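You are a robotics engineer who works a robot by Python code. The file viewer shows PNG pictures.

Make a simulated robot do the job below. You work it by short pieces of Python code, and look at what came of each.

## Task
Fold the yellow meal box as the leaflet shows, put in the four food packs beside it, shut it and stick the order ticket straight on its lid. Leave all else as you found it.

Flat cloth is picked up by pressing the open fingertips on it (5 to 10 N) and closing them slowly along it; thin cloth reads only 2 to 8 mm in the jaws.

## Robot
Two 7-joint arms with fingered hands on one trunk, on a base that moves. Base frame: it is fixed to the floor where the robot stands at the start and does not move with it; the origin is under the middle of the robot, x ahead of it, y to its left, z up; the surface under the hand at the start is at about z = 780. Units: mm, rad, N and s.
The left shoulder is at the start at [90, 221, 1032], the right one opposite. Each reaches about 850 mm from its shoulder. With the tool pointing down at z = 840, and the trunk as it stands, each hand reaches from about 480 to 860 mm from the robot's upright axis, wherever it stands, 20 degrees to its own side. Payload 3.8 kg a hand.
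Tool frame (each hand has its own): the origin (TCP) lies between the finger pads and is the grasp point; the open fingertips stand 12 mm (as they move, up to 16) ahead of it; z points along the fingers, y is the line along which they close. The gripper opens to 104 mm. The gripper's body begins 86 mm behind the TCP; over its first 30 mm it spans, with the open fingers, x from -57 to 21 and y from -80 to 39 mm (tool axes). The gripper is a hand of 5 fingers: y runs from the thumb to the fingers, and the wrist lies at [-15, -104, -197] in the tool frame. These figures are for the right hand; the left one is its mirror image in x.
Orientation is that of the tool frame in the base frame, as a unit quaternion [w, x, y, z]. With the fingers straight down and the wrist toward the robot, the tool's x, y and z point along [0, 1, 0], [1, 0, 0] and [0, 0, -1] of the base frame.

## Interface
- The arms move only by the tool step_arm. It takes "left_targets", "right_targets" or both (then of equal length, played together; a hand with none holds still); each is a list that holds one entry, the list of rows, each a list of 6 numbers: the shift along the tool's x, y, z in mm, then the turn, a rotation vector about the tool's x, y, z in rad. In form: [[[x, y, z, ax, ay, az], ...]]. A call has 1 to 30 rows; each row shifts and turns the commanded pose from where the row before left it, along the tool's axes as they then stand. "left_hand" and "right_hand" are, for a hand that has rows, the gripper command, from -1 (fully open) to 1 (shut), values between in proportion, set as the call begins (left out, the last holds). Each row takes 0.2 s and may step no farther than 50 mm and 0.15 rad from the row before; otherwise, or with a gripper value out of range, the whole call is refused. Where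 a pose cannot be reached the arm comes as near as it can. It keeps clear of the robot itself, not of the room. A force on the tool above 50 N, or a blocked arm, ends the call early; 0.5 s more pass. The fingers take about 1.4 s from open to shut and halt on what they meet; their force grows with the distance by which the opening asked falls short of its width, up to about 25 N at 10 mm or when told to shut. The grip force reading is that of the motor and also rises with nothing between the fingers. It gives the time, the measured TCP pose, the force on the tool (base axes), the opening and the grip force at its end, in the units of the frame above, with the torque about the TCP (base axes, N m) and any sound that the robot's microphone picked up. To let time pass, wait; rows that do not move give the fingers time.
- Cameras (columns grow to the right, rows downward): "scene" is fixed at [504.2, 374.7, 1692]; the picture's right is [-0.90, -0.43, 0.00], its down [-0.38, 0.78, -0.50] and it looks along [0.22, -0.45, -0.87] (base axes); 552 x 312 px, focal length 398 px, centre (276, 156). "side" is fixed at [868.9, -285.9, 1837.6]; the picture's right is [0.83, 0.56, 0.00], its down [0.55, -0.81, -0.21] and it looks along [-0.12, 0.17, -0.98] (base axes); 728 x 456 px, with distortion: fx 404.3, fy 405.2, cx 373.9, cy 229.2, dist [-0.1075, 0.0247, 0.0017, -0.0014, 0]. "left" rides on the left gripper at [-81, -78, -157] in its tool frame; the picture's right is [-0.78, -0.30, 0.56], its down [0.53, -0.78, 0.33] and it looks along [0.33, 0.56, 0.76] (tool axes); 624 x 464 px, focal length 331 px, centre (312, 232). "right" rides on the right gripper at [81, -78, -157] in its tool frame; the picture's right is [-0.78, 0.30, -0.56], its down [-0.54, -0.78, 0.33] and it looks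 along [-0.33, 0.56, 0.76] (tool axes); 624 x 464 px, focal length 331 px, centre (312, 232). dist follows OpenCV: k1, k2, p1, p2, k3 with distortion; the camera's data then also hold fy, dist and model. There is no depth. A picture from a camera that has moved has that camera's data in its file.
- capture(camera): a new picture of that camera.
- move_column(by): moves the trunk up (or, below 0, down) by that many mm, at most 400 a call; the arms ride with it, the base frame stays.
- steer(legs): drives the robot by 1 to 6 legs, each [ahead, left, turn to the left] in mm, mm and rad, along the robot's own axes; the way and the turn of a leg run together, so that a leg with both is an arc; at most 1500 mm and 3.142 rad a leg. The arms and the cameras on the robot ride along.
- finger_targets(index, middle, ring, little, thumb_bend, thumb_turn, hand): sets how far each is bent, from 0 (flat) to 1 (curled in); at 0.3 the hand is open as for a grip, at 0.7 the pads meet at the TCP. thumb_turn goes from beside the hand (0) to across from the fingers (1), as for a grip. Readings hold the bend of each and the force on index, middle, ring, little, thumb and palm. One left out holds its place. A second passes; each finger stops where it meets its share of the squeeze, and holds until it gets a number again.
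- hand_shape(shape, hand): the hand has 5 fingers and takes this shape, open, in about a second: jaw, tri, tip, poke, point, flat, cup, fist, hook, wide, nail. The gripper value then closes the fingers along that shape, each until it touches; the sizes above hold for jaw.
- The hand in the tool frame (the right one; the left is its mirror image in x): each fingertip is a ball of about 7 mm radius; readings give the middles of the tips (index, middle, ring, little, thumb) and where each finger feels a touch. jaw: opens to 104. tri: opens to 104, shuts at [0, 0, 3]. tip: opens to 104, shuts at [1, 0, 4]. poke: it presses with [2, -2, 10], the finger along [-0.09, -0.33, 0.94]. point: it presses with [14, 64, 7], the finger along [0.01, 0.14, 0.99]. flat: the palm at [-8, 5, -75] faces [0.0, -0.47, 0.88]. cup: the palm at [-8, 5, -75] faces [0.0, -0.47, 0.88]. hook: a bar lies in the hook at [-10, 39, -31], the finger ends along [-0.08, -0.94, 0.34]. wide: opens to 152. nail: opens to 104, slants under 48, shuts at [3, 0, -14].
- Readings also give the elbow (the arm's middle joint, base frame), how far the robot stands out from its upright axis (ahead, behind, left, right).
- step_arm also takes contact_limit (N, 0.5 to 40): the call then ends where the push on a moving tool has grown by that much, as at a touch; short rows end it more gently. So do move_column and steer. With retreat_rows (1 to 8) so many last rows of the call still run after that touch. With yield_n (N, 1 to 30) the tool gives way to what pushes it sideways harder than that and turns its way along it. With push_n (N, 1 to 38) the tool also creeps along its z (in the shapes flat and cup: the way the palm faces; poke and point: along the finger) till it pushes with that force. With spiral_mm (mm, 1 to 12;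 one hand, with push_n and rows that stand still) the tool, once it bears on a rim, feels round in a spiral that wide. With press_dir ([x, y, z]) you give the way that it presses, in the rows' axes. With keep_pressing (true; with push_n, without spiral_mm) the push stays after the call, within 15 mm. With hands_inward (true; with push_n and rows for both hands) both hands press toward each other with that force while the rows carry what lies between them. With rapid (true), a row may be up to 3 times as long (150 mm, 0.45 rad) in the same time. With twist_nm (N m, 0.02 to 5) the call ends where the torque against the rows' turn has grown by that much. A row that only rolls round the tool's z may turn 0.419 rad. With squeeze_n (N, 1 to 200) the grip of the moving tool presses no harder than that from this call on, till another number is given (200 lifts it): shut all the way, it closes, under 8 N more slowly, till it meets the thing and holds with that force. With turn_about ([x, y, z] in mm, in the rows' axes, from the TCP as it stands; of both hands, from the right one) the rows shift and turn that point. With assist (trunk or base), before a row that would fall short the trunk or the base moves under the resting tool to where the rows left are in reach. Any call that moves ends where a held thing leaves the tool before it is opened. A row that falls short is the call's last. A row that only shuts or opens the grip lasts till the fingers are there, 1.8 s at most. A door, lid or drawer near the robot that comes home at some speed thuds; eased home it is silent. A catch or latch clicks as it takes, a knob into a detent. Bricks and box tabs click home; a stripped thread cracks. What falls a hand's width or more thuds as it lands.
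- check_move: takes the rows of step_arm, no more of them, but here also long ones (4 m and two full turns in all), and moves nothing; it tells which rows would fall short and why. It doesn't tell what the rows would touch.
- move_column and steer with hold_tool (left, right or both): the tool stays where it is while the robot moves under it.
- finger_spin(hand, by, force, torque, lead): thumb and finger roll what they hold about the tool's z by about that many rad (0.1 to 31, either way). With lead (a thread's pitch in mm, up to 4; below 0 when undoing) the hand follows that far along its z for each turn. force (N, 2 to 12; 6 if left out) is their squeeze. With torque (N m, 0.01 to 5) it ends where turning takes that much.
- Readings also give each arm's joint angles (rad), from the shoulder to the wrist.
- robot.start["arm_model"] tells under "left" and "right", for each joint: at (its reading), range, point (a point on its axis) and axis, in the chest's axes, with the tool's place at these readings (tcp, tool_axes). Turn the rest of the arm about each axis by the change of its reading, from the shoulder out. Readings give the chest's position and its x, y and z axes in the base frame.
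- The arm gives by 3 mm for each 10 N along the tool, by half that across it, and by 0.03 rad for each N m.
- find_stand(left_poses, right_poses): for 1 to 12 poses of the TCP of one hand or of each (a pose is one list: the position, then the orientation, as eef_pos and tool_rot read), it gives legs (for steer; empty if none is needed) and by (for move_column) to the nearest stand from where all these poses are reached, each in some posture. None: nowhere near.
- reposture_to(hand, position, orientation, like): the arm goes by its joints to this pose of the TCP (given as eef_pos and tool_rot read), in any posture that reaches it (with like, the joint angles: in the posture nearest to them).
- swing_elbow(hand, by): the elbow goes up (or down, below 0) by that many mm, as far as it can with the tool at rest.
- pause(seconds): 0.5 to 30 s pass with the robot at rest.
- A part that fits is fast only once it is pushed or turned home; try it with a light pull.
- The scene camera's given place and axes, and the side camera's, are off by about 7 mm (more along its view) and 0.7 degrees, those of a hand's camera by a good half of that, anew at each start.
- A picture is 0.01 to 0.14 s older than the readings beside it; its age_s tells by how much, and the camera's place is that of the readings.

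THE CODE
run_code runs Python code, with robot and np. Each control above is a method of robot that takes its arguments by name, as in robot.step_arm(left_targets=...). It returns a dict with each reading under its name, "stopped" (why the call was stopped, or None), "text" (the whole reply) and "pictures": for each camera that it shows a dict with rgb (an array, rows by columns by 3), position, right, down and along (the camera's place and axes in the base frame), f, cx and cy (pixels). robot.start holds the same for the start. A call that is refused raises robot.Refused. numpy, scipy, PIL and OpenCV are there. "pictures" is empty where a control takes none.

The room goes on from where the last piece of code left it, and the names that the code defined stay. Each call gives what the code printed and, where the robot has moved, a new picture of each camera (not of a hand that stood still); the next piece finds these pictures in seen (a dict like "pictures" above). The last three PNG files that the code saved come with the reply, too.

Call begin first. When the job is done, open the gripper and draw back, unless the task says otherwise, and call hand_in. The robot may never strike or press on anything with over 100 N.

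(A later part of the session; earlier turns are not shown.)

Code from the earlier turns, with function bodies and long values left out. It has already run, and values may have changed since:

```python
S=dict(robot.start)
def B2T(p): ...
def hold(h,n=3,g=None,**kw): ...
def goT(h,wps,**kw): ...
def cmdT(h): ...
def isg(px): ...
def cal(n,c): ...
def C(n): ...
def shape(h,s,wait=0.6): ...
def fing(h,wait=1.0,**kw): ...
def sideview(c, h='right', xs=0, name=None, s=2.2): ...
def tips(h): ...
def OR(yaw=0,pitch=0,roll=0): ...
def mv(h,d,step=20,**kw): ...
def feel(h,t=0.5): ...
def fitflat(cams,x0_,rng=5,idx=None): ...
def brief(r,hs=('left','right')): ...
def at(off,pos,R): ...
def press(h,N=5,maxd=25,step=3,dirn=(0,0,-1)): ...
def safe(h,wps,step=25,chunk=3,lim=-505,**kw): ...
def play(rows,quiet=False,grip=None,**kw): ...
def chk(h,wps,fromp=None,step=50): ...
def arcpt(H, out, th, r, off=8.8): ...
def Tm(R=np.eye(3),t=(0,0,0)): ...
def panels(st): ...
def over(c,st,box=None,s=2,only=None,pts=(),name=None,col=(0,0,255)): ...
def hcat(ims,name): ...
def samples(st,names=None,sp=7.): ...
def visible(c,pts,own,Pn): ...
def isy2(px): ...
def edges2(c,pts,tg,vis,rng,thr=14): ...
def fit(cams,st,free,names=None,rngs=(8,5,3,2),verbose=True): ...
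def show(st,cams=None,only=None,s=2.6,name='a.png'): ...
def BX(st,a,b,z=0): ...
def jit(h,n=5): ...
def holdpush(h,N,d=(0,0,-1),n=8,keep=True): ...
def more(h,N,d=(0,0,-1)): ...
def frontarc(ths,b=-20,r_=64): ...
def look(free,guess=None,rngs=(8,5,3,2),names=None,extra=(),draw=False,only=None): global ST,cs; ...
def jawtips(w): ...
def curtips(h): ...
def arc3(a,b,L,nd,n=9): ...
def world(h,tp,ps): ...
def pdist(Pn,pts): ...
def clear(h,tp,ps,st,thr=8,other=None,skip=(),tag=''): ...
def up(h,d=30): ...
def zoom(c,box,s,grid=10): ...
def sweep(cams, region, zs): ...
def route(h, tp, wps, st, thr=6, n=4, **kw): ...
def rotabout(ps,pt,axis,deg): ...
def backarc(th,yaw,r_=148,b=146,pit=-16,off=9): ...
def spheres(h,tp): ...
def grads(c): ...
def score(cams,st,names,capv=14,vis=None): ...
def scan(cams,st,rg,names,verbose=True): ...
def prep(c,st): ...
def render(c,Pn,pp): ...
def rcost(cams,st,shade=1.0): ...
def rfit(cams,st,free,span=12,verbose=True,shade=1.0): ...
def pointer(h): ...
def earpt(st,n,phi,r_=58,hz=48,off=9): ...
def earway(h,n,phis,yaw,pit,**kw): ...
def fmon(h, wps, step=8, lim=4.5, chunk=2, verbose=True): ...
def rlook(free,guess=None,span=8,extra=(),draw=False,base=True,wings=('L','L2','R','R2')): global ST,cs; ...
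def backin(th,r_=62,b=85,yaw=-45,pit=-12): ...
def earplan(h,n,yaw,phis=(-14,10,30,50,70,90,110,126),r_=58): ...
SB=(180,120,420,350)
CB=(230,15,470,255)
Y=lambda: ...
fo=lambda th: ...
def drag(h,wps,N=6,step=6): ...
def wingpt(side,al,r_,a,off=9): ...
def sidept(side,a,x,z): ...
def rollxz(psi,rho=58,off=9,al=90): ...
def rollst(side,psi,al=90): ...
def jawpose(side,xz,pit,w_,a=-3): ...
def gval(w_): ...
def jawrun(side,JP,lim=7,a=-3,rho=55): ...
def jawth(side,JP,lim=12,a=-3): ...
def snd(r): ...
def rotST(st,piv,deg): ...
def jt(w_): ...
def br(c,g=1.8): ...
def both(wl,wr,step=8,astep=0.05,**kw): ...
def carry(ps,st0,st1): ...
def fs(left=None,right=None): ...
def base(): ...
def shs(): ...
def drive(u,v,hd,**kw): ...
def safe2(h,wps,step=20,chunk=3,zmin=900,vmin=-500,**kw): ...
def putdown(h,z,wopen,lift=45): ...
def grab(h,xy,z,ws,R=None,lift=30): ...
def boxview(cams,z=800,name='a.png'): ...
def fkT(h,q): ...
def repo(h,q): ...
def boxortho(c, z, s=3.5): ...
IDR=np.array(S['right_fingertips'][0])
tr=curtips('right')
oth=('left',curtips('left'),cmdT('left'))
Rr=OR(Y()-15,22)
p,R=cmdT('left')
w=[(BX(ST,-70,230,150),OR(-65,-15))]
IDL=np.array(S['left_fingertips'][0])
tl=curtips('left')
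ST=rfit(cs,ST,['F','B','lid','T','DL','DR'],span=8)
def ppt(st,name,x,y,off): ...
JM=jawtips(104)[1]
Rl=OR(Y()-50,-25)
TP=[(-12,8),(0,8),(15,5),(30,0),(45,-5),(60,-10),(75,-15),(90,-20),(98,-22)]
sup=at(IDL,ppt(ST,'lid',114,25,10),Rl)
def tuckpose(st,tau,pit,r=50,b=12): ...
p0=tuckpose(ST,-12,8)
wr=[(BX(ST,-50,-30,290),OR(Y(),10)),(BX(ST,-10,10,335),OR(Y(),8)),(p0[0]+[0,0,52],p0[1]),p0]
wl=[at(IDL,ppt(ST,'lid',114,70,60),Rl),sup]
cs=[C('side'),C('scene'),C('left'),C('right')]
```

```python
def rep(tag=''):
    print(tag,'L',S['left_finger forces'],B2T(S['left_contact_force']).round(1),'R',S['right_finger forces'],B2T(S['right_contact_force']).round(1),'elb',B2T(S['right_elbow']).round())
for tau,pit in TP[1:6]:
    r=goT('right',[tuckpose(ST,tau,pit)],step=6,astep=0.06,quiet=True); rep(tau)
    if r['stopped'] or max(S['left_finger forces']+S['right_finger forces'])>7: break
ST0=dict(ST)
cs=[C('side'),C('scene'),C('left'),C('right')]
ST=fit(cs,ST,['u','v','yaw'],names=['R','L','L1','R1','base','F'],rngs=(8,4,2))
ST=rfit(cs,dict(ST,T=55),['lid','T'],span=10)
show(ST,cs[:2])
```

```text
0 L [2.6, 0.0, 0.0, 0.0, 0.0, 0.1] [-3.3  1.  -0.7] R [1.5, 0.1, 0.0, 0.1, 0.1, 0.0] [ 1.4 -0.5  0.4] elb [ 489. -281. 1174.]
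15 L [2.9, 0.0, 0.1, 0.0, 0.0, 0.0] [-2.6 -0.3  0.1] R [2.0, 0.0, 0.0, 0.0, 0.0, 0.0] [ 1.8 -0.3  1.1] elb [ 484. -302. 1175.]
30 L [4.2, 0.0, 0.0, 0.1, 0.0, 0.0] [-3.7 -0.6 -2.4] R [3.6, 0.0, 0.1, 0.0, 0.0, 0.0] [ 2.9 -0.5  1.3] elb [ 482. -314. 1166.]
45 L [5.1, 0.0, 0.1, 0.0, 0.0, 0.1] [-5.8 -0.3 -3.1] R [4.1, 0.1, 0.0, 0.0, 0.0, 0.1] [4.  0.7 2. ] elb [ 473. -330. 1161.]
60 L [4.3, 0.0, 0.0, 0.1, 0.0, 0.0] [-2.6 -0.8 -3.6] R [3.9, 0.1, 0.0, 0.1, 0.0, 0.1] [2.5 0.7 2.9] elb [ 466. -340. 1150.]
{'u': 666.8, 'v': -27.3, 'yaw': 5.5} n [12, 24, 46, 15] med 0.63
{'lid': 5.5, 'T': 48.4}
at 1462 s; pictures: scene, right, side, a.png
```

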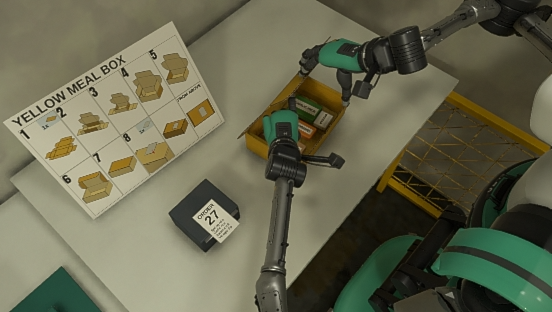

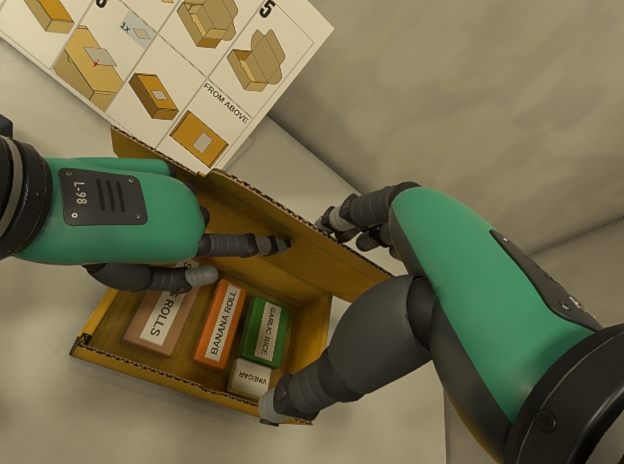

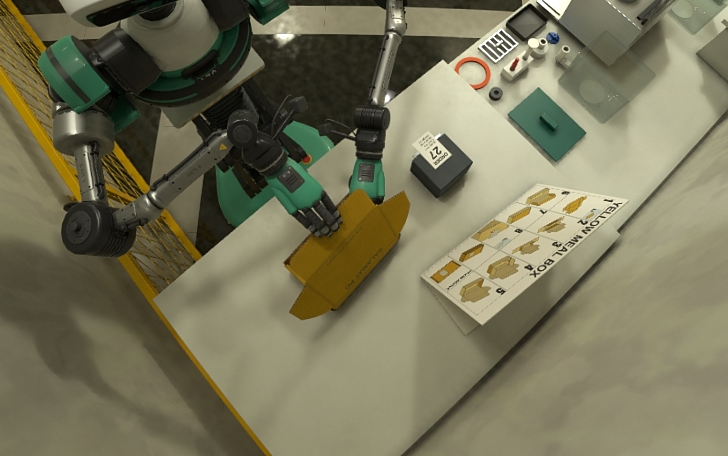

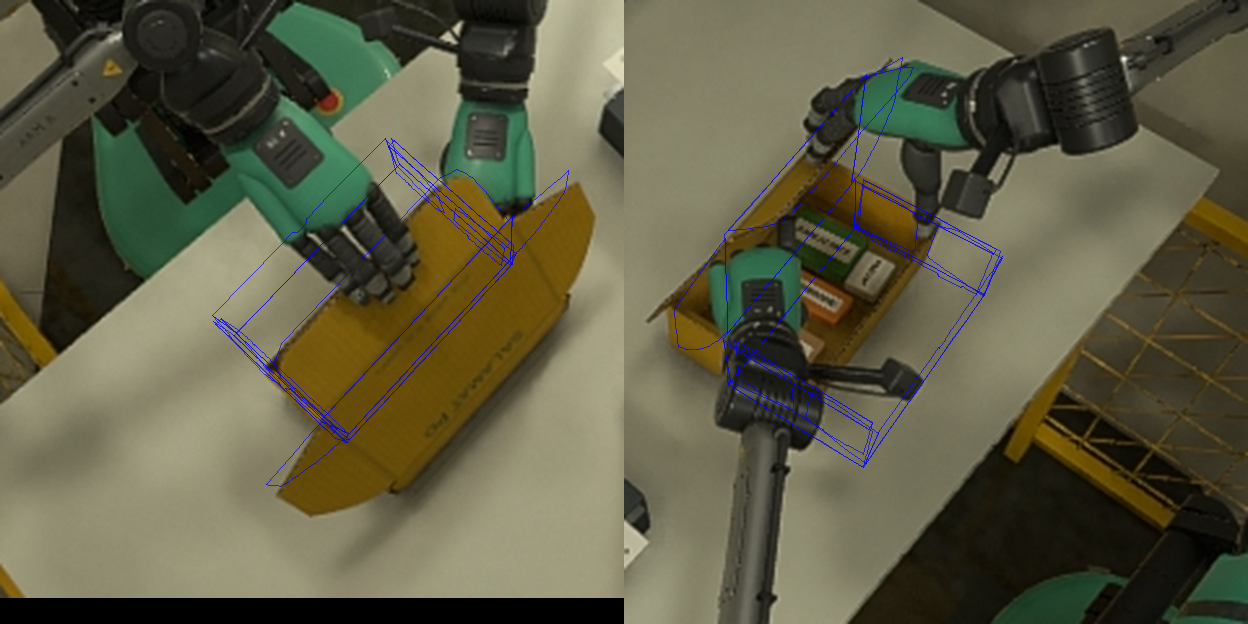

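```python
g=dict(ST0,u=745,v=-22,yaw=3,lid=35,T=25,B=88)
g=rfit(cs,g,['u','v','yaw','lid','T'],span=14)
g=rfit(cs,g,['u','v','yaw','lid','T','B','DL','DR','F'],span=5)
ST=g
show(ST,cs[:2]); 
hcat([over(c,ST,None,1.4) for c in cs[2:]],'b.png')
```

```text
{'u': 739.4, 'v': -20.5, 'yaw': 6.2, 'lid': 26.3, 'T': 15.2}
{'u': 741.1, 'v': -20.5, 'yaw': 6.1, 'lid': 20.2, 'T': 11.3, 'B': 94.1, 'DL': -7.8, 'DR': -0.5, 'F': 85.0}
at 1462 s; pictures: a.png, b.png
```

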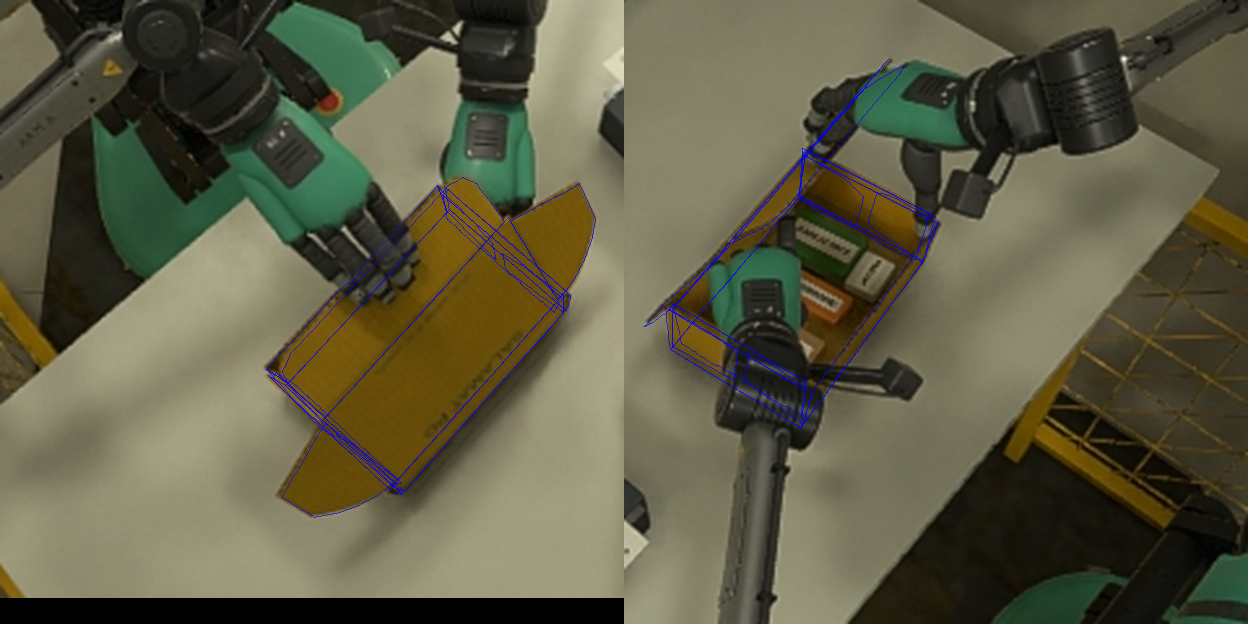

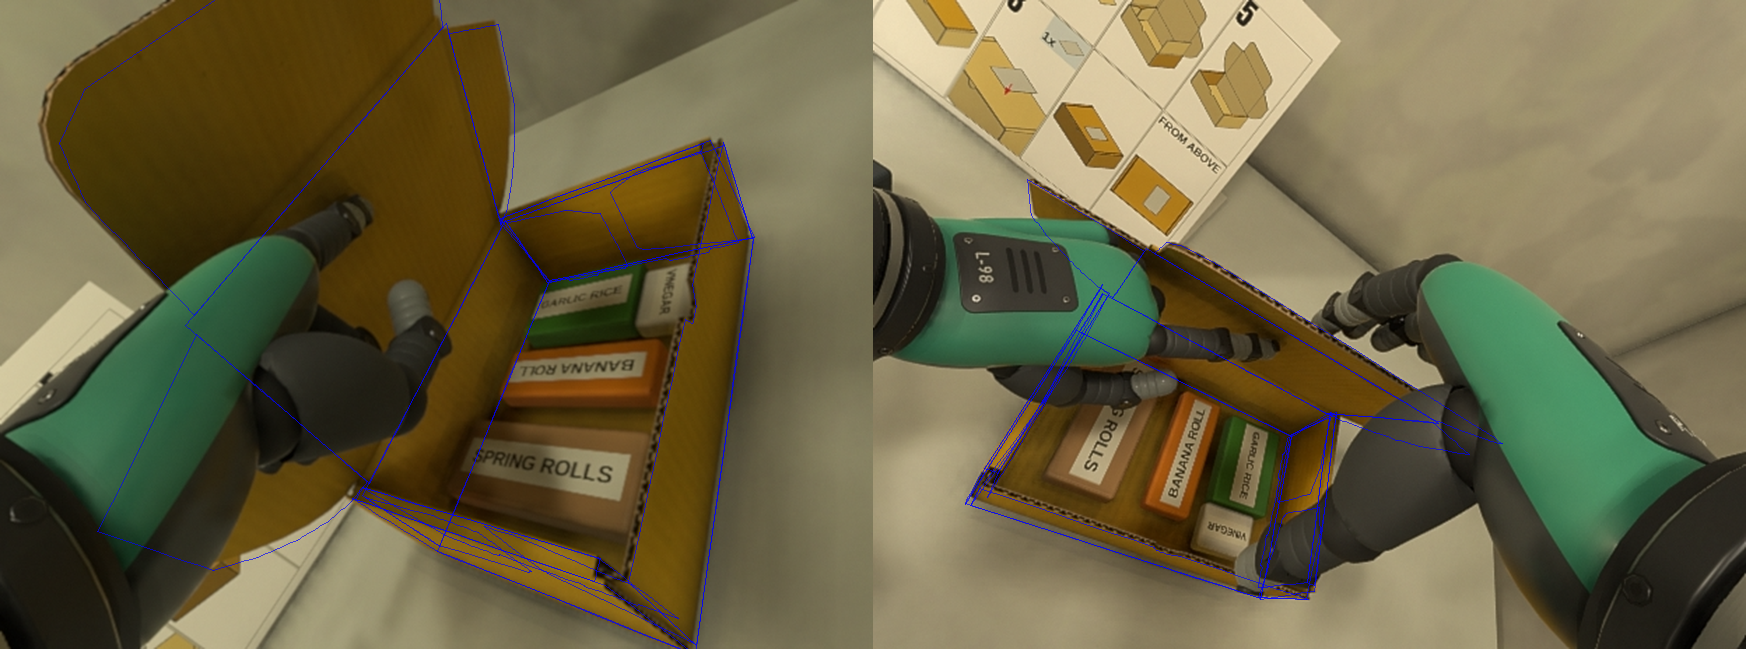

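```python
def loc(st,name,p):
    M=panels(st)[name][0]; return ((np.asarray(p)-M[:3,3])@M[:3,:3]).round(1)
ST['T']=14
print(loc(ST,'T',tips('right')[:3]),loc(ST,'lid',tips('left')[0]),ppt(ST,'lid',154.5,0,0))
STt=dict(ST)
def tuckpose(st,tau,pit,r=53,b=2): return at(JM,ppt(dict(st,T=tau),'T',r,b,-8),OR(st['yaw'],pit))
for ya,pi in [(-50,-42),(-45,-50),(-35,-50)]:
    sup=at(IDL,ppt(ST,'lid',140,15,9.5),OR(Y()+ya,pi))
    for tau in (14,45,60,75,90): clear('left',tl,sup,dict(ST,T=tau),thr=15,tag=f'{ya},{pi},{tau}',other=('right','jaw',tuckpose(ST,tau,-10-tau*0.15)))
```

```text
[[ 56.3  29.3 -12. ]
 [ 54.   11.9 -16.9]
 [ 58.2  -4.5 -19.1]] [125.7  23.4   4.4] [752.37 -19.26 999.11]
-50,-42,14 l reach 393 lid:i8:1 T:i8:9
-50,-42,45 l reach 393 lid:i8:1 T:i8:9
-50,-42,60 l reach 393 lid:i8:1 T:i7:9
-50,-42,75 l reach 393 lid:i8:1 T:palm:1
-50,-42,90 l reach 393 lid:i8:1 T:palm:-14
-45,-50,14 l reach 401 lid:i8:1 T:i8:9
-45,-50,45 l reach 401 lid:i8:1 T:i8:9
-45,-50,60 l reach 401 lid:i8:1 T:i8:9
-45,-50,75 l reach 401 lid:i8:1 T:i6:8
-45,-50,90 l reach 401 lid:i8:1 T:palm:-5
-35,-50,14 l reach 383 lid:i8:1 T:i8:9
-35,-50,45 l reach 383 lid:i8:1 T:i8:9
-35,-50,60 l reach 383 lid:i8:1 T:i8:9
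-35,-50,75 l reach 383 lid:i8:1 T:i6:7
-35,-50,90 l reach 383 lid:i8:1 T:i1:-5 other:i4:14
at 1462 s; pictures: none, as the robot has not moved
```

```python
M=panels(ST)['T'][0]; p,R=cmdT('right')
goT('right',[(p-M[:3,2]*32,R)],step=6,quiet=True); rep('off')
Rl=OR(Y()-45,-50); sup=at(IDL,ppt(ST,'lid',139,18,7),Rl)
wl=[at(IDL,ppt(ST,'lid',132,20,12),OR(Y()-48,-38)),sup]
if chk('left',wl): fmon('left',wl,step=8,lim=3)
cs=[C('side'),C('scene')]
g=rfit(cs,dict(ST,lid=8,T=5,B=90),['u','v','yaw','lid','T','B'],span=6)
for tau,pit in [(0,-8),(15,-10),(28,-12),(40,-14)]:
    r=goT('right',[tuckpose(STt,tau,pit)],step=5,astep=0.06,quiet=True); rep(tau)
    if r['stopped'] or max(S['left_finger forces']+S['right_finger forces'])>9: break
cs=[C('side'),C('scene'),C('left'),C('right')]
ST=rfit(cs,dict(STt,T=32),['u','v','yaw','lid','T'],span=8)
show(ST,cs,s=2)
```

```text
off L [0.1, 0.0, 0.0, 0.0, 0.0, 0.1] [-0.2 -0.   0.8] R [0.6, 0.0, 0.1, 0.0, 0.1, 0.0] [ 0.6 -0.5 -0.9] elb [ 471. -331. 1161.]
left forces [0.1, 0.0, 0.1, 0.1]
{'u': 749.6, 'v': -18.5, 'yaw': 7.3, 'lid': 14.2, 'T': 8.4, 'B': 94.4}
0 L [0.4, 0.0, 0.0, 0.0, 0.0, 0.1] [-0.8  0.1 -0.3] R [1.2, 0.0, 0.0, 0.0, 0.0, 0.1] [0.8 0.6 0.6] elb [ 461. -351. 1150.]
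15 L [3.6, 0.0, 0.0, 0.1, 0.0, 0.0] [-3.4 -1.1  0.2] R [3.1, 0.1, 0.0, 0.0, 0.0, 0.0] [3.3 0.2 1.3] elb [ 460. -356. 1148.]
28 L [6.2, 0.1, 0.0, 0.0, 0.0, 0.0] [-6.  -0.  -2.4] R [4.3, 0.0, 0.0, 0.1, 0.0, 0.0] [4.3 1.4 1.7] elb [ 452. -364. 1143.]
40 L [6.8, 0.0, 0.0, 0.0, 0.1, 0.0] [-5.2 -1.1 -4.6] R [4.6, 0.0, 0.0, 0.1, 0.1, 0.0] [5.4 1.5 1.9] elb [ 452. -370. 1135.]
{'u': 758.1, 'v': -11.8, 'yaw': 11.2, 'lid': 26.7, 'T': 26.7}
at 1482 s; pictures: scene, right, left, side
```

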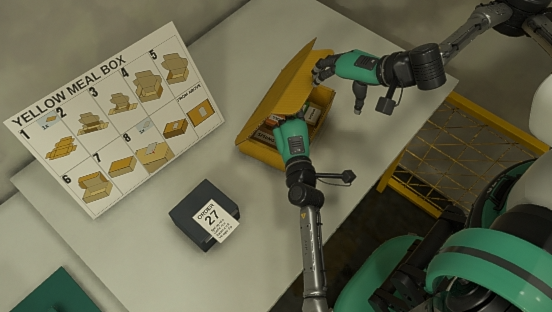

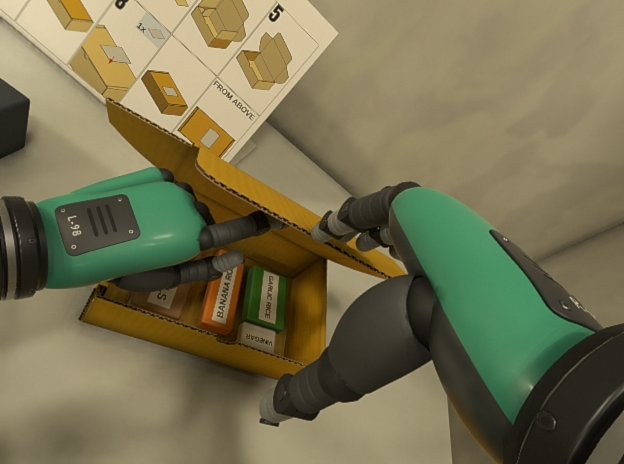

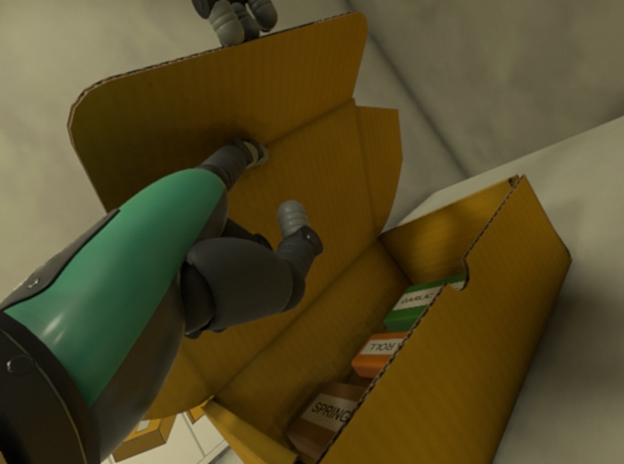

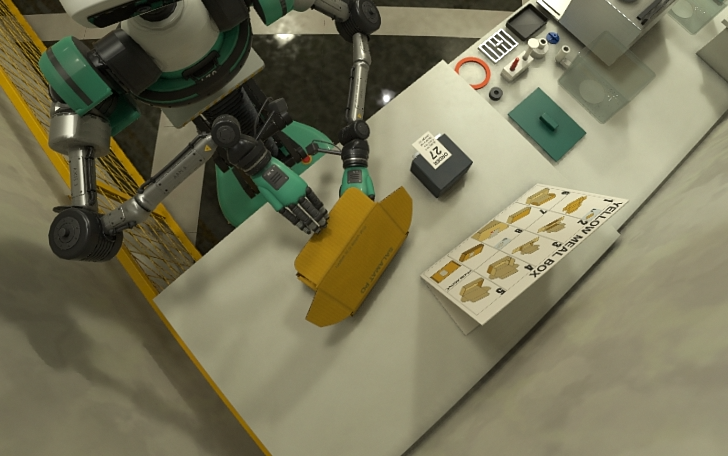

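```python
ST=rfit(cs,ST,['u','v','yaw','lid','T','B','DL','DR'],span=4)
hcat([over(c,ST,SB if i==0 else CB if i==1 else None,2.2 if i<2 else 1.0) for i,c in enumerate(cs[:2])],'a.png')
hcat([over(c,ST,None,1.4) for c in cs[2:]],'b.png')
print(loc(ST,'T',tips('right')[:3]),loc(ST,'lid',tips('left')[0]),ppt(ST,'lid',154.5,0,0),S['left_touch'],S['right_touch'])
```

```text
{'u': 760.7, 'v': -10.5, 'yaw': 11.6, 'lid': 27.9, 'T': 22.9, 'B': 94.4, 'DL': -9.6, 'DR': 0.9}
[[ 65.   16.   -6.6]
 [ 63.3  -1.1  -9.7]
 [ 67.5 -17.5 -12.4]] [150.5  12.8   4.2] [752.8  -12.1  988.84] [[-5.0, 104.8, -23.8], None, None, None, None] [[6.3, 50.9, 7.6], None, None, None, None]
at 1482 s; pictures: a.png, b.png
```

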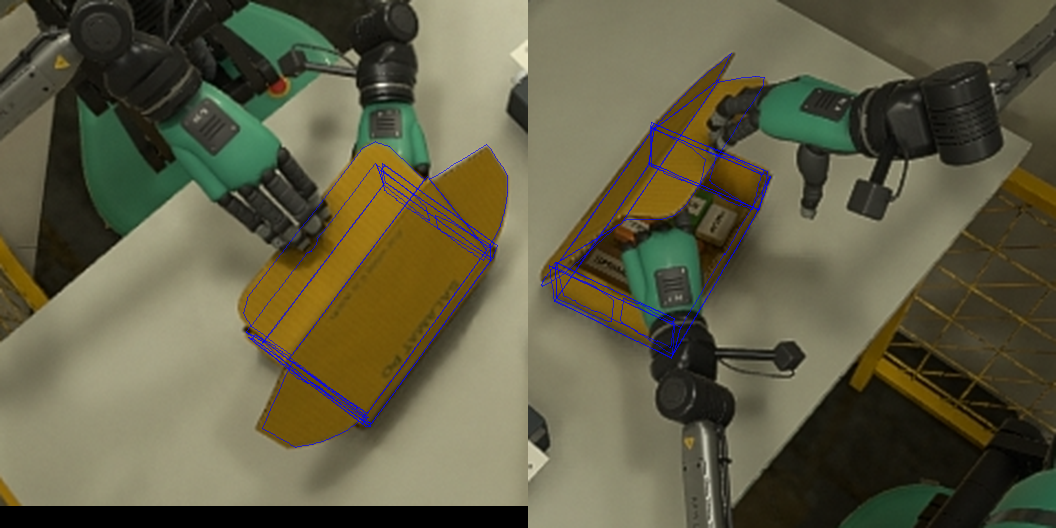

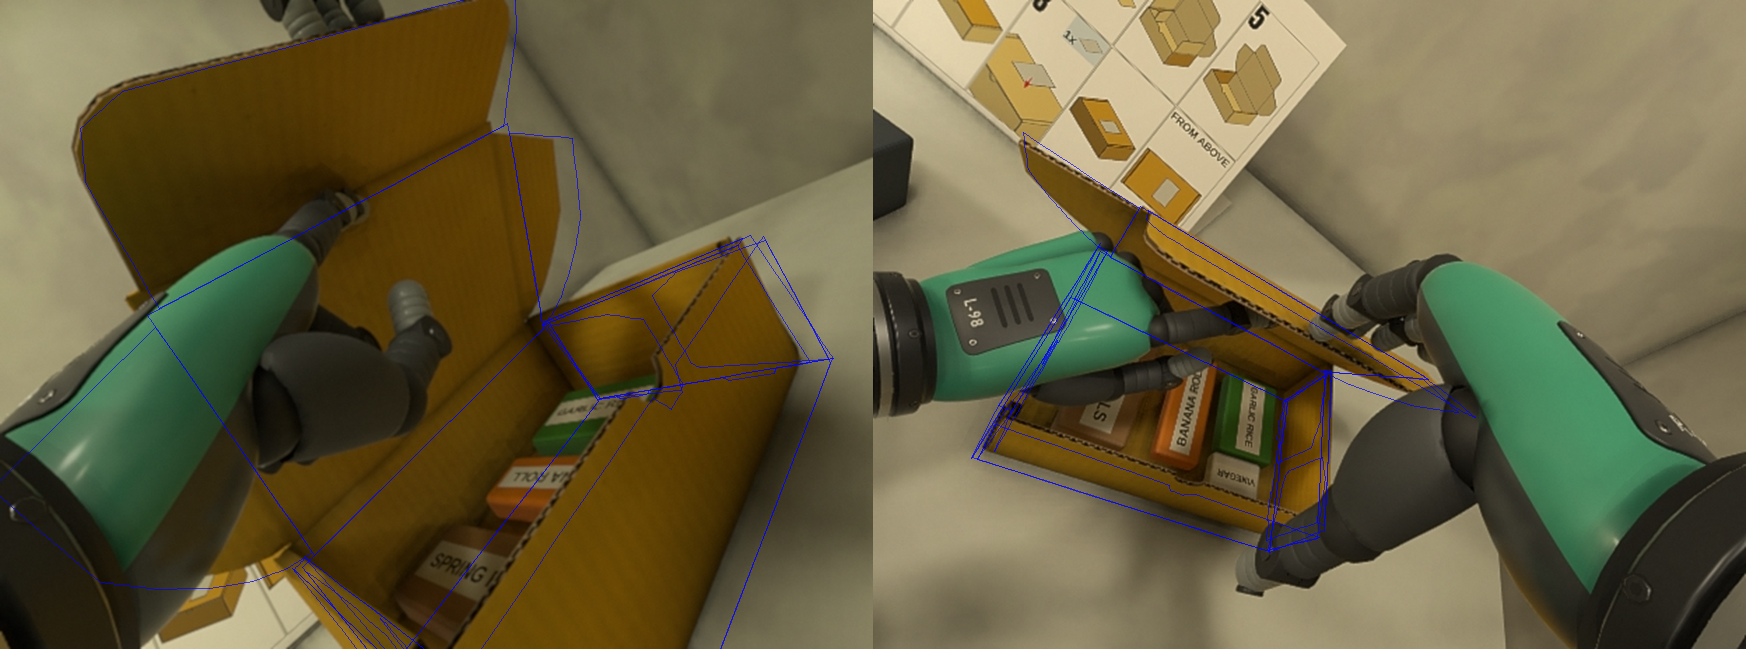

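```python
for g0 in (dict(ST,B=90,lid=30,u=770,pit=0),):
    g=fit(cs,g0,['u','v','z','yaw','pit','rol'],names=['F','R','L','L1','R1','base'],rngs=(14,10,6,3))
    g=rfit(cs,g,['lid','T','B'],span=5)
hcat([over(c,g,None,1.4) for c in cs[2:]],'b.png')
print(loc(g,'T',tips('right')[:3]),loc(g,'lid',tips('left')[0]))
```

```text
{'u': 767.9, 'v': -6.3, 'z': 788.0, 'yaw': 13.2, 'pit': -1.8, 'rol': 0.1} n [47, 158, 116, 160] med 0.52
{'lid': 30.5, 'T': 25.3, 'B': 93.3}
[[ 61.1  15.5  -9.6]
 [ 59.5  -1.7 -12.4]
 [ 63.8 -18.  -15.2]] [146.7  10.9   6.4]
at 1482 s; pictures: b.png
```

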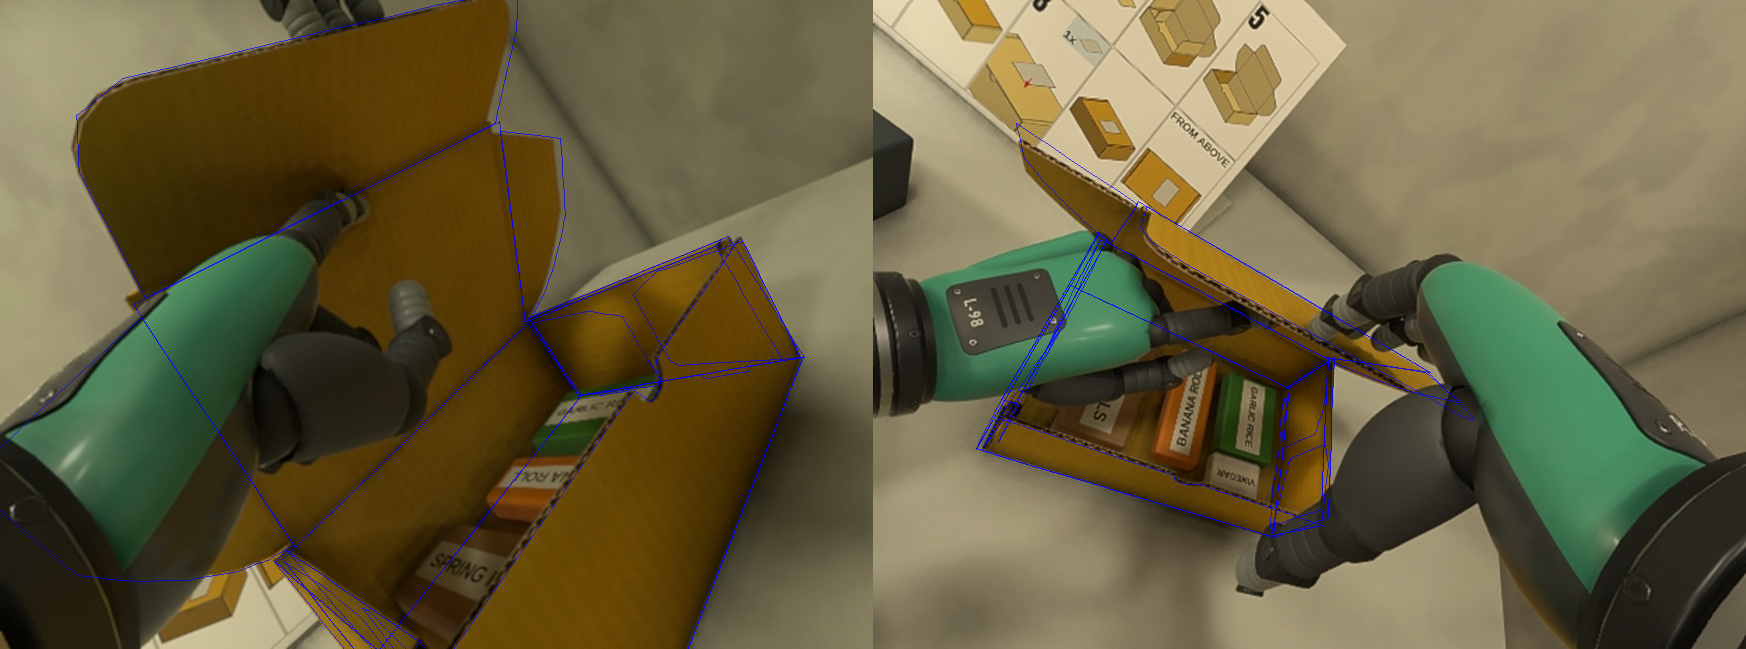

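```python
pl,Rl=cmdT('left'); pr,Rr=cmdT('right')
r=both([(pl+[0,0,-11],Rl)],[(pr+[0,0,-11],Rr)],step=2,quiet=True); rep('down'); print(snd(r))
ST=dict(g,z=781,pit=0,rol=0)
M=panels(ST)['T'][0]; p,R=cmdT('right')
r=goT('right',[(p-M[:3,2]*30+[8,0,0],R),(p-M[:3,2]*60+[15,0,25],R)],step=5,quiet=True); rep('off')
cs=[C('side'),C('scene'),C('left'),C('right')]
ST=fit(cs,ST,['u','v','yaw'],names=['F','R','L','L1','R1','base'],rngs=(10,6,3))
ST=rfit(cs,dict(ST,lid=20,T=12,B=91),['lid','T','B','DL','DR'],span=8)
show(ST,cs,s=2)
```

```text
down L [0.1, 0.1, 0.0, 0.0, 0.0, 0.0] [ 0.2  0.4 -0.2] R [4.7, 0.3, 0.1, 0.0, 0.0, 0.0] [-1.8 -0.8  3.9] elb [ 450. -371. 1129.]
[]
off L [0.0, 0.1, 0.1, 0.0, 0.0, 0.1] [ 0.8 -0.2  0. ] R [0.0, 0.0, 0.0, 0.0, 0.0, 0.1] [-0.1 -0.3  0.1] elb [ 464. -347. 1163.]
{'u': 787.1, 'v': -4.7, 'yaw': 12.6} n [74, 156, 118, 108] med 0.47
{'lid': 21.4, 'T': 8.5, 'B': 91.9, 'DL': -7.9, 'DR': -3.6}
at 1493 s; pictures: scene, right, left, side
```

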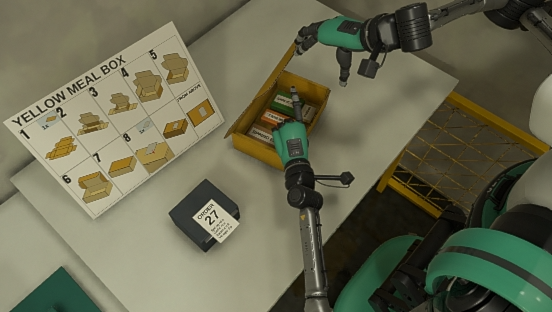

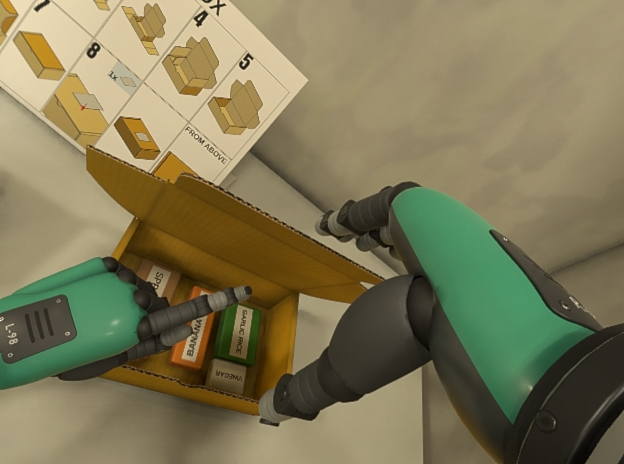

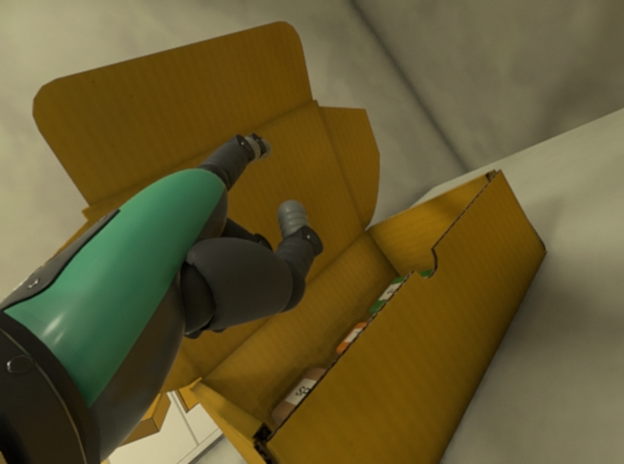

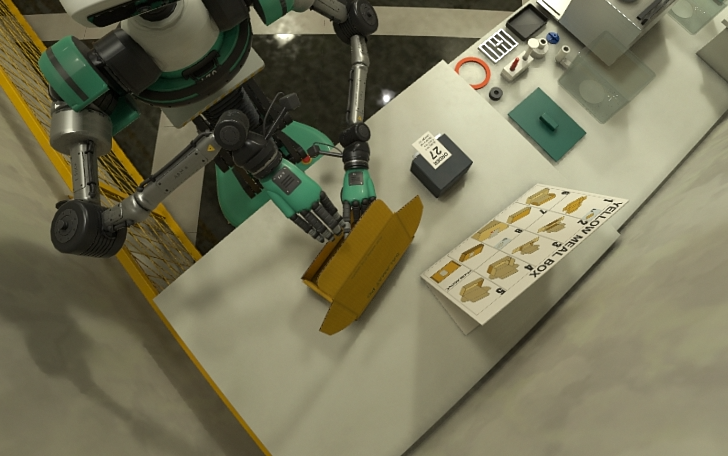

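```python
pl,Rl=cmdT('left'); pr,Rr=cmdT('right')
wl=[(pl+[-60,40,10],Rl),at(IDL,np.array([640,170,950.]),OR(-55,-15))]
wr=[(pr+[0,0,50],Rr),(np.array([640,-60,1070.]),OR(10,0)),(np.array([620,-70,960.]),OR(12,0))]
if route('left',tl,wl,ST,thr=15): safe2('left',wl)
if route('right','jaw',wr,ST,thr=15,other=('left',tl,cmdT('left'))): safe2('right',wr)
cs=[C('side'),C('scene'),C('right')]
ST=fit(cs,ST,['u','v','yaw'],names=['F','R','L','L1','R1','base'],rngs=(6,3,2))
ST=rfit(cs,ST,['lid','T','B','DL','DR','F'],span=5)
Rr=OR(Y(),0); pin=(BX(ST,-83,18,50),Rr)
for z in (0,65): clear('right',jawtips(30),(pin[0]+[0,0,z],Rr),ST,thr=25,other=('left',tl,cmdT('left')))
show(ST,cs,s=2)
```

```text
L T[601.2 246.3 902.9] F[ 0.8 -0.2  0.4] ff[0.0, 0.0, 0.0, 0.0, 0.0, 0.0] err[ 1.  -1.5  2.3] ae0.5 elb[ 223.  515. 1082.] 
R T[620.2 -69.  962.4] F[ 0.1 -0.4  0.5] ff[0.1, 0.1, 0.0, 0.0, 0.0, 0.0] err[0.2 1.  2.4] ae0.3 elb[ 409. -412. 1114.] 
{'u': 786.5, 'v': -4.3, 'yaw': 12.5} n [178, 227, 200] med 0.23
{'lid': 21.5, 'T': 8.9, 'B': 91.7, 'DL': -6.9, 'DR': -4.3, 'F': 85.9}
 r reach 450 F:t9:14
 r reach 437
at 1513 s; pictures: scene, right, left, side, a.png
```

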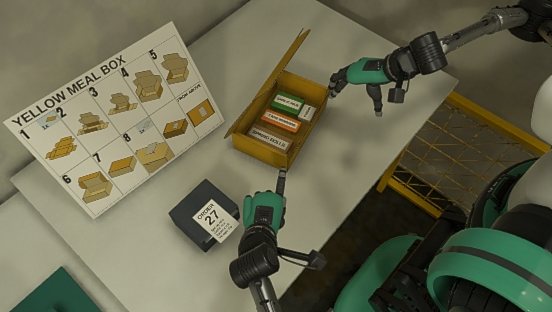

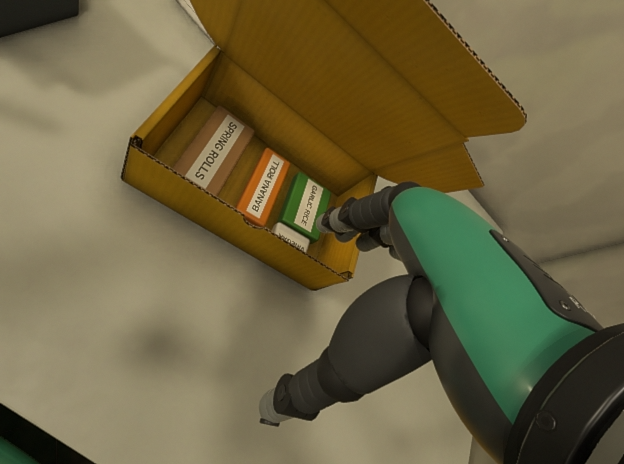

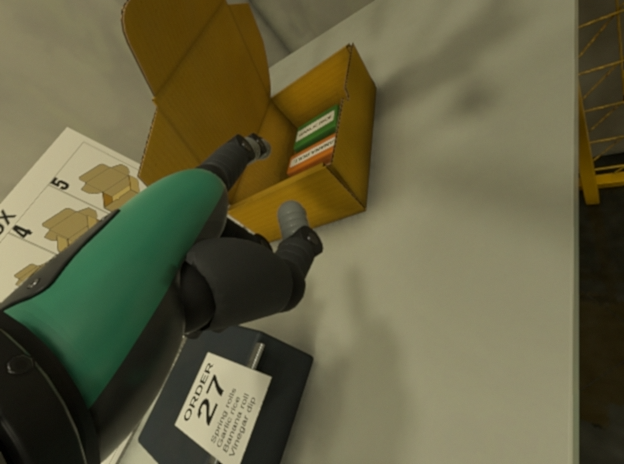

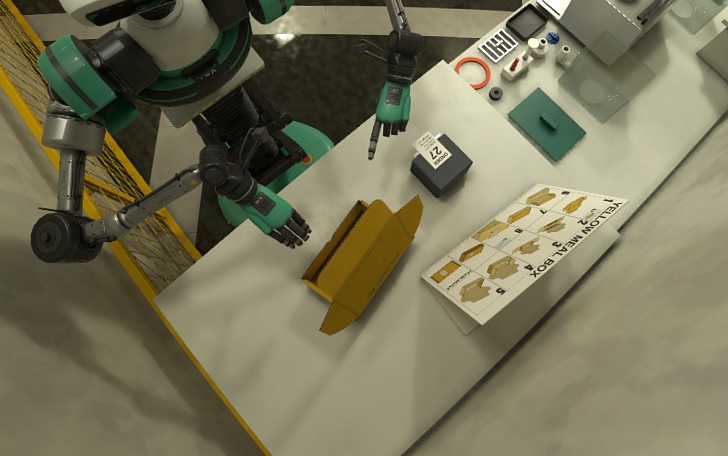

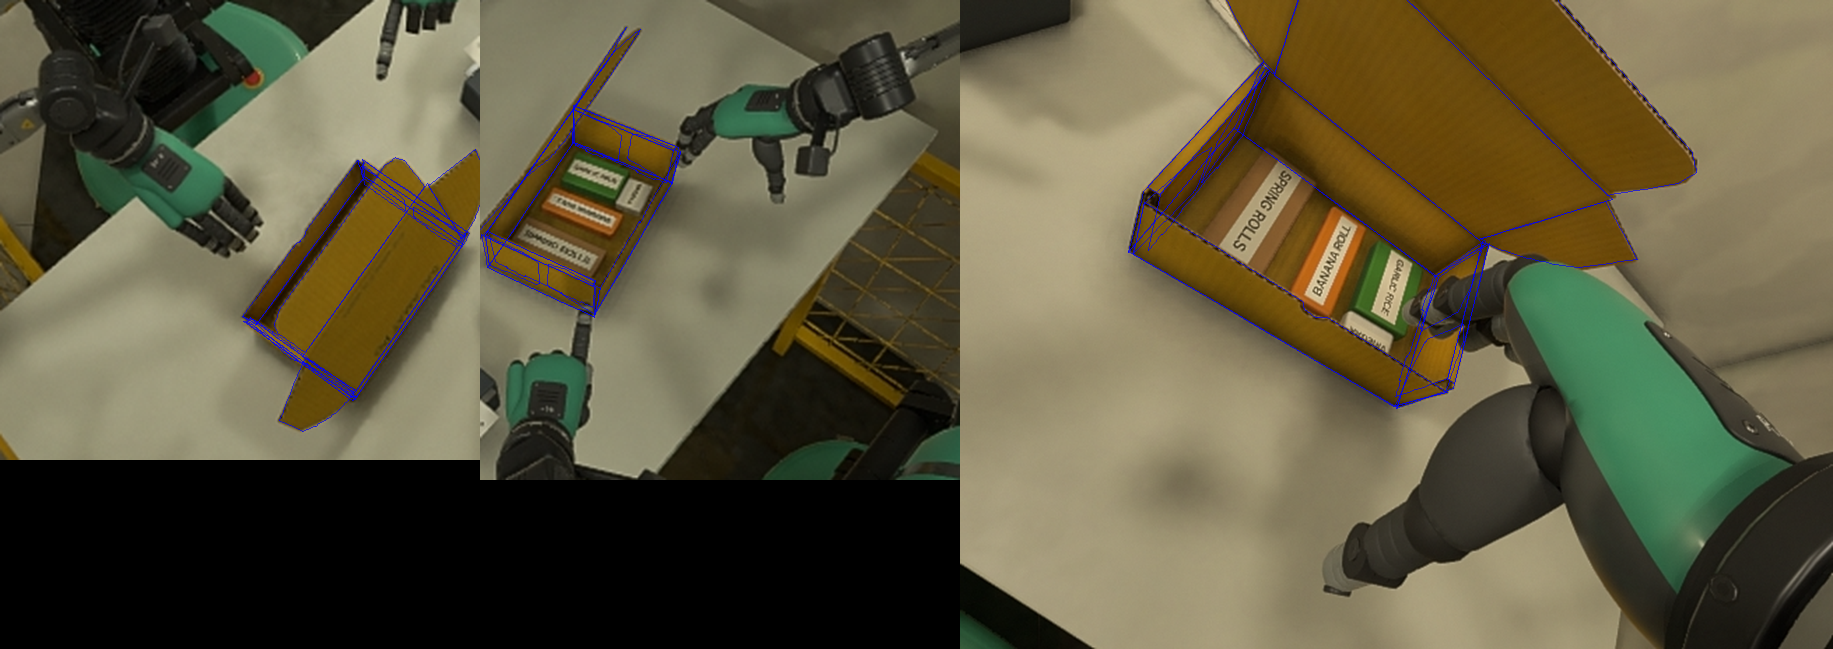

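```python
Rr=OR(Y(),0); pin=(BX(ST,-83,12,47),Rr)
st1=dict(ST,u=645,v=-15,yaw=-2)
w=[(pin[0]+[0,0,65],Rr),pin]
if route('right',jawtips(30),w,ST,thr=5) and chk('right',w+[carry(pin,ST,st1)]):
    hold('right',5,g=gval(30),quiet=True); safe2('right',w[:1])
    ok=fmon('right',w[1:],step=10,lim=3)
    if ok:
        for w_ in (14,0): r=hold('right',4,g=gval(w_),quiet=True); print(r['right_width'],r['right_finger forces'])
        r=safe2('right',[carry(cmdT('right'),ST,st1)],step=10); ST=st1
cs=[C('side'),C('scene'),C('left')]
ST=fit(cs,dict(ST,yaw=3),['u','v','yaw'],names=['F','R','L','lid','T','DL','DR'],rngs=(14,8,4,2))
show(ST,cs,s=2.2)
```

```text
R T[702.8  -9.2 894.2] F[ 0.4 -0.7  0.4] ff[0.1, 0.0, 0.0, 0.0, 0.1, 0.1] err[-0.1  1.3  1.2] ae0.3 elb[ 457. -341. 1085.] 
right forces [0.1, 0.2, 0.0, 0.1]
13.5 [0.0, 0.0, 0.1, 0.0, 0.0, 0.0]
0.0 [16.8, 6.5, 3.5, 1.4, 27.2, 0.0]
R T[561.5   0.3 829.4] F[-0.5 -0.1  0.3] ff[14.2, 6.7, 2.9, 1.1, 24.7, 0.0] err[-1.   0.4  1.4] ae0.4 elb[ 436. -341. 1030.] [[7.3, 3.0, 3.7], [-11.4, 1.0, 3.8], [-27.9, -0.6, 1.0], [-41.2, -3.3, -12.0], [-0.7, -0.9, 2.6]]
{'u': 645.3, 'v': -22.1, 'yaw': -6.7} n [197, 258, 207] med 0.4
at 1532 s; pictures: scene, right, side, a.png
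```

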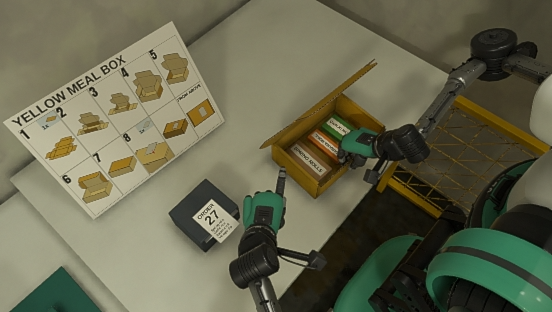

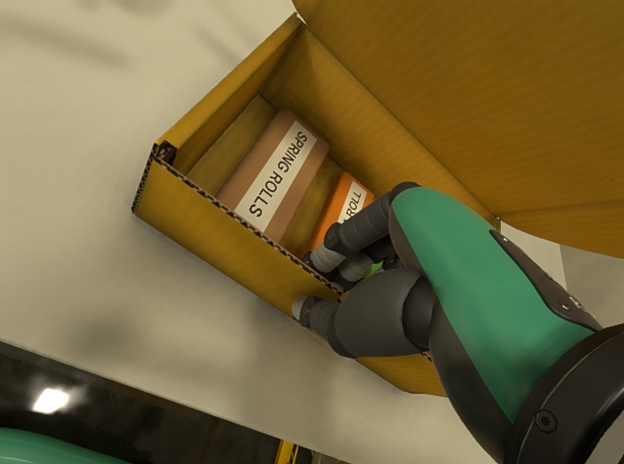

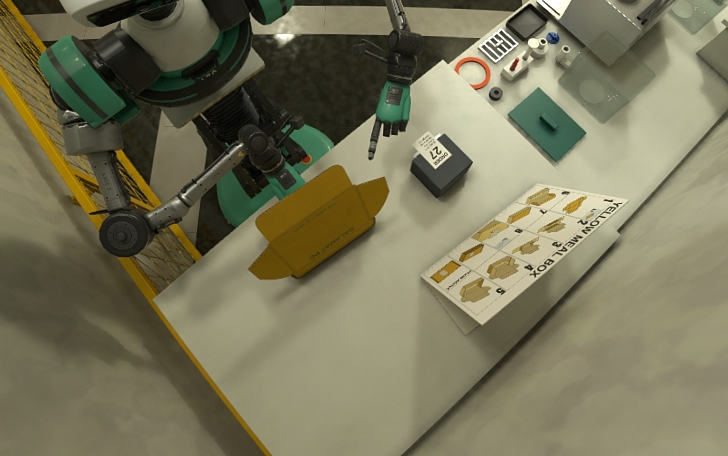

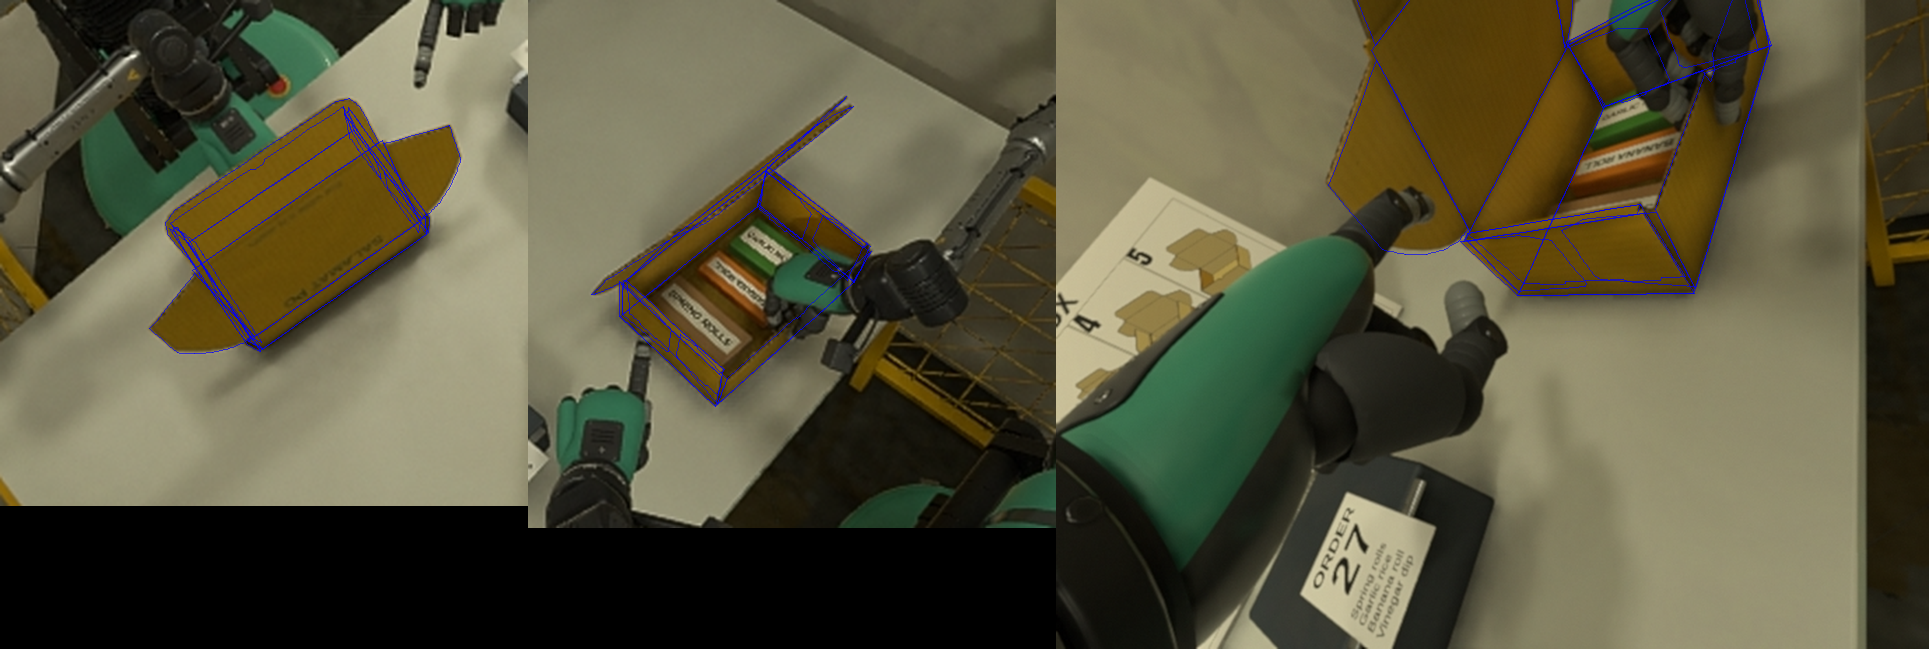

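```python
st1=dict(ST,yaw=0)
r=goT('right',[carry(cmdT('right'),ST,st1)],step=5,astep=0.03,quiet=True); ST=st1
more('right',8)
cs=[C('side'),C('scene'),C('left')]
ST=fit(cs,ST,['u','v','yaw'],names=['F','R','L','lid','T','DL','DR'],rngs=(8,4,2))
oth=('right',curtips('right'),cmdT('right'))
Rl=OR(Y()-55,-15)
def lidst(st,th,B=None):   # th: lid's angle above the closed position
    B=st['B'] if B is None else B; return dict(st,B=B,lid=180-th-B)
wl=[at(IDL,ppt(ST,'lid',120,110,55),Rl),at(IDL,ppt(ST,'lid',125,45,22),Rl)]
arc=[at(IDL,ppt(lidst(ST,th,B),'lid',s_,45,10),Rl) for th,B,s_ in [(70,91,125),(80,90,123),(92,88,121),(104,86,119),(113,86,117)]]
for x,(th,B) in zip(arc,[(70,91),(80,90),(92,88),(104,86),(113,86)]): clear('left',tl,x,lidst(ST,th,B),thr=20,other=oth,tag=th)
print(route('left',tl,wl,ST,thr=8,other=oth),chk('left',wl+arc))
```

```text
right pressing [-1.3 -0.8  7.2] [15.4, 7.3, 2.2, 0.0, 25.7, 0.1]
{'u': 644.9, 'v': -28.9, 'yaw': -3.4} n [201, 295, 194] med 0.48
70 l reach 353 lid:i8:2 T:m1:11 DL:l2:-0
80 l reach 374 lid:i8:2 T:r1:17 DL:l2:2
92 l reach 402 lid:i8:2 DL:l2:5
104 l reach 430 lid:i8:2 DL:l3:8
113 l reach 448 lid:i8:2 DL:l3:10
True True
at 1535 s; pictures: scene, right, side
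```

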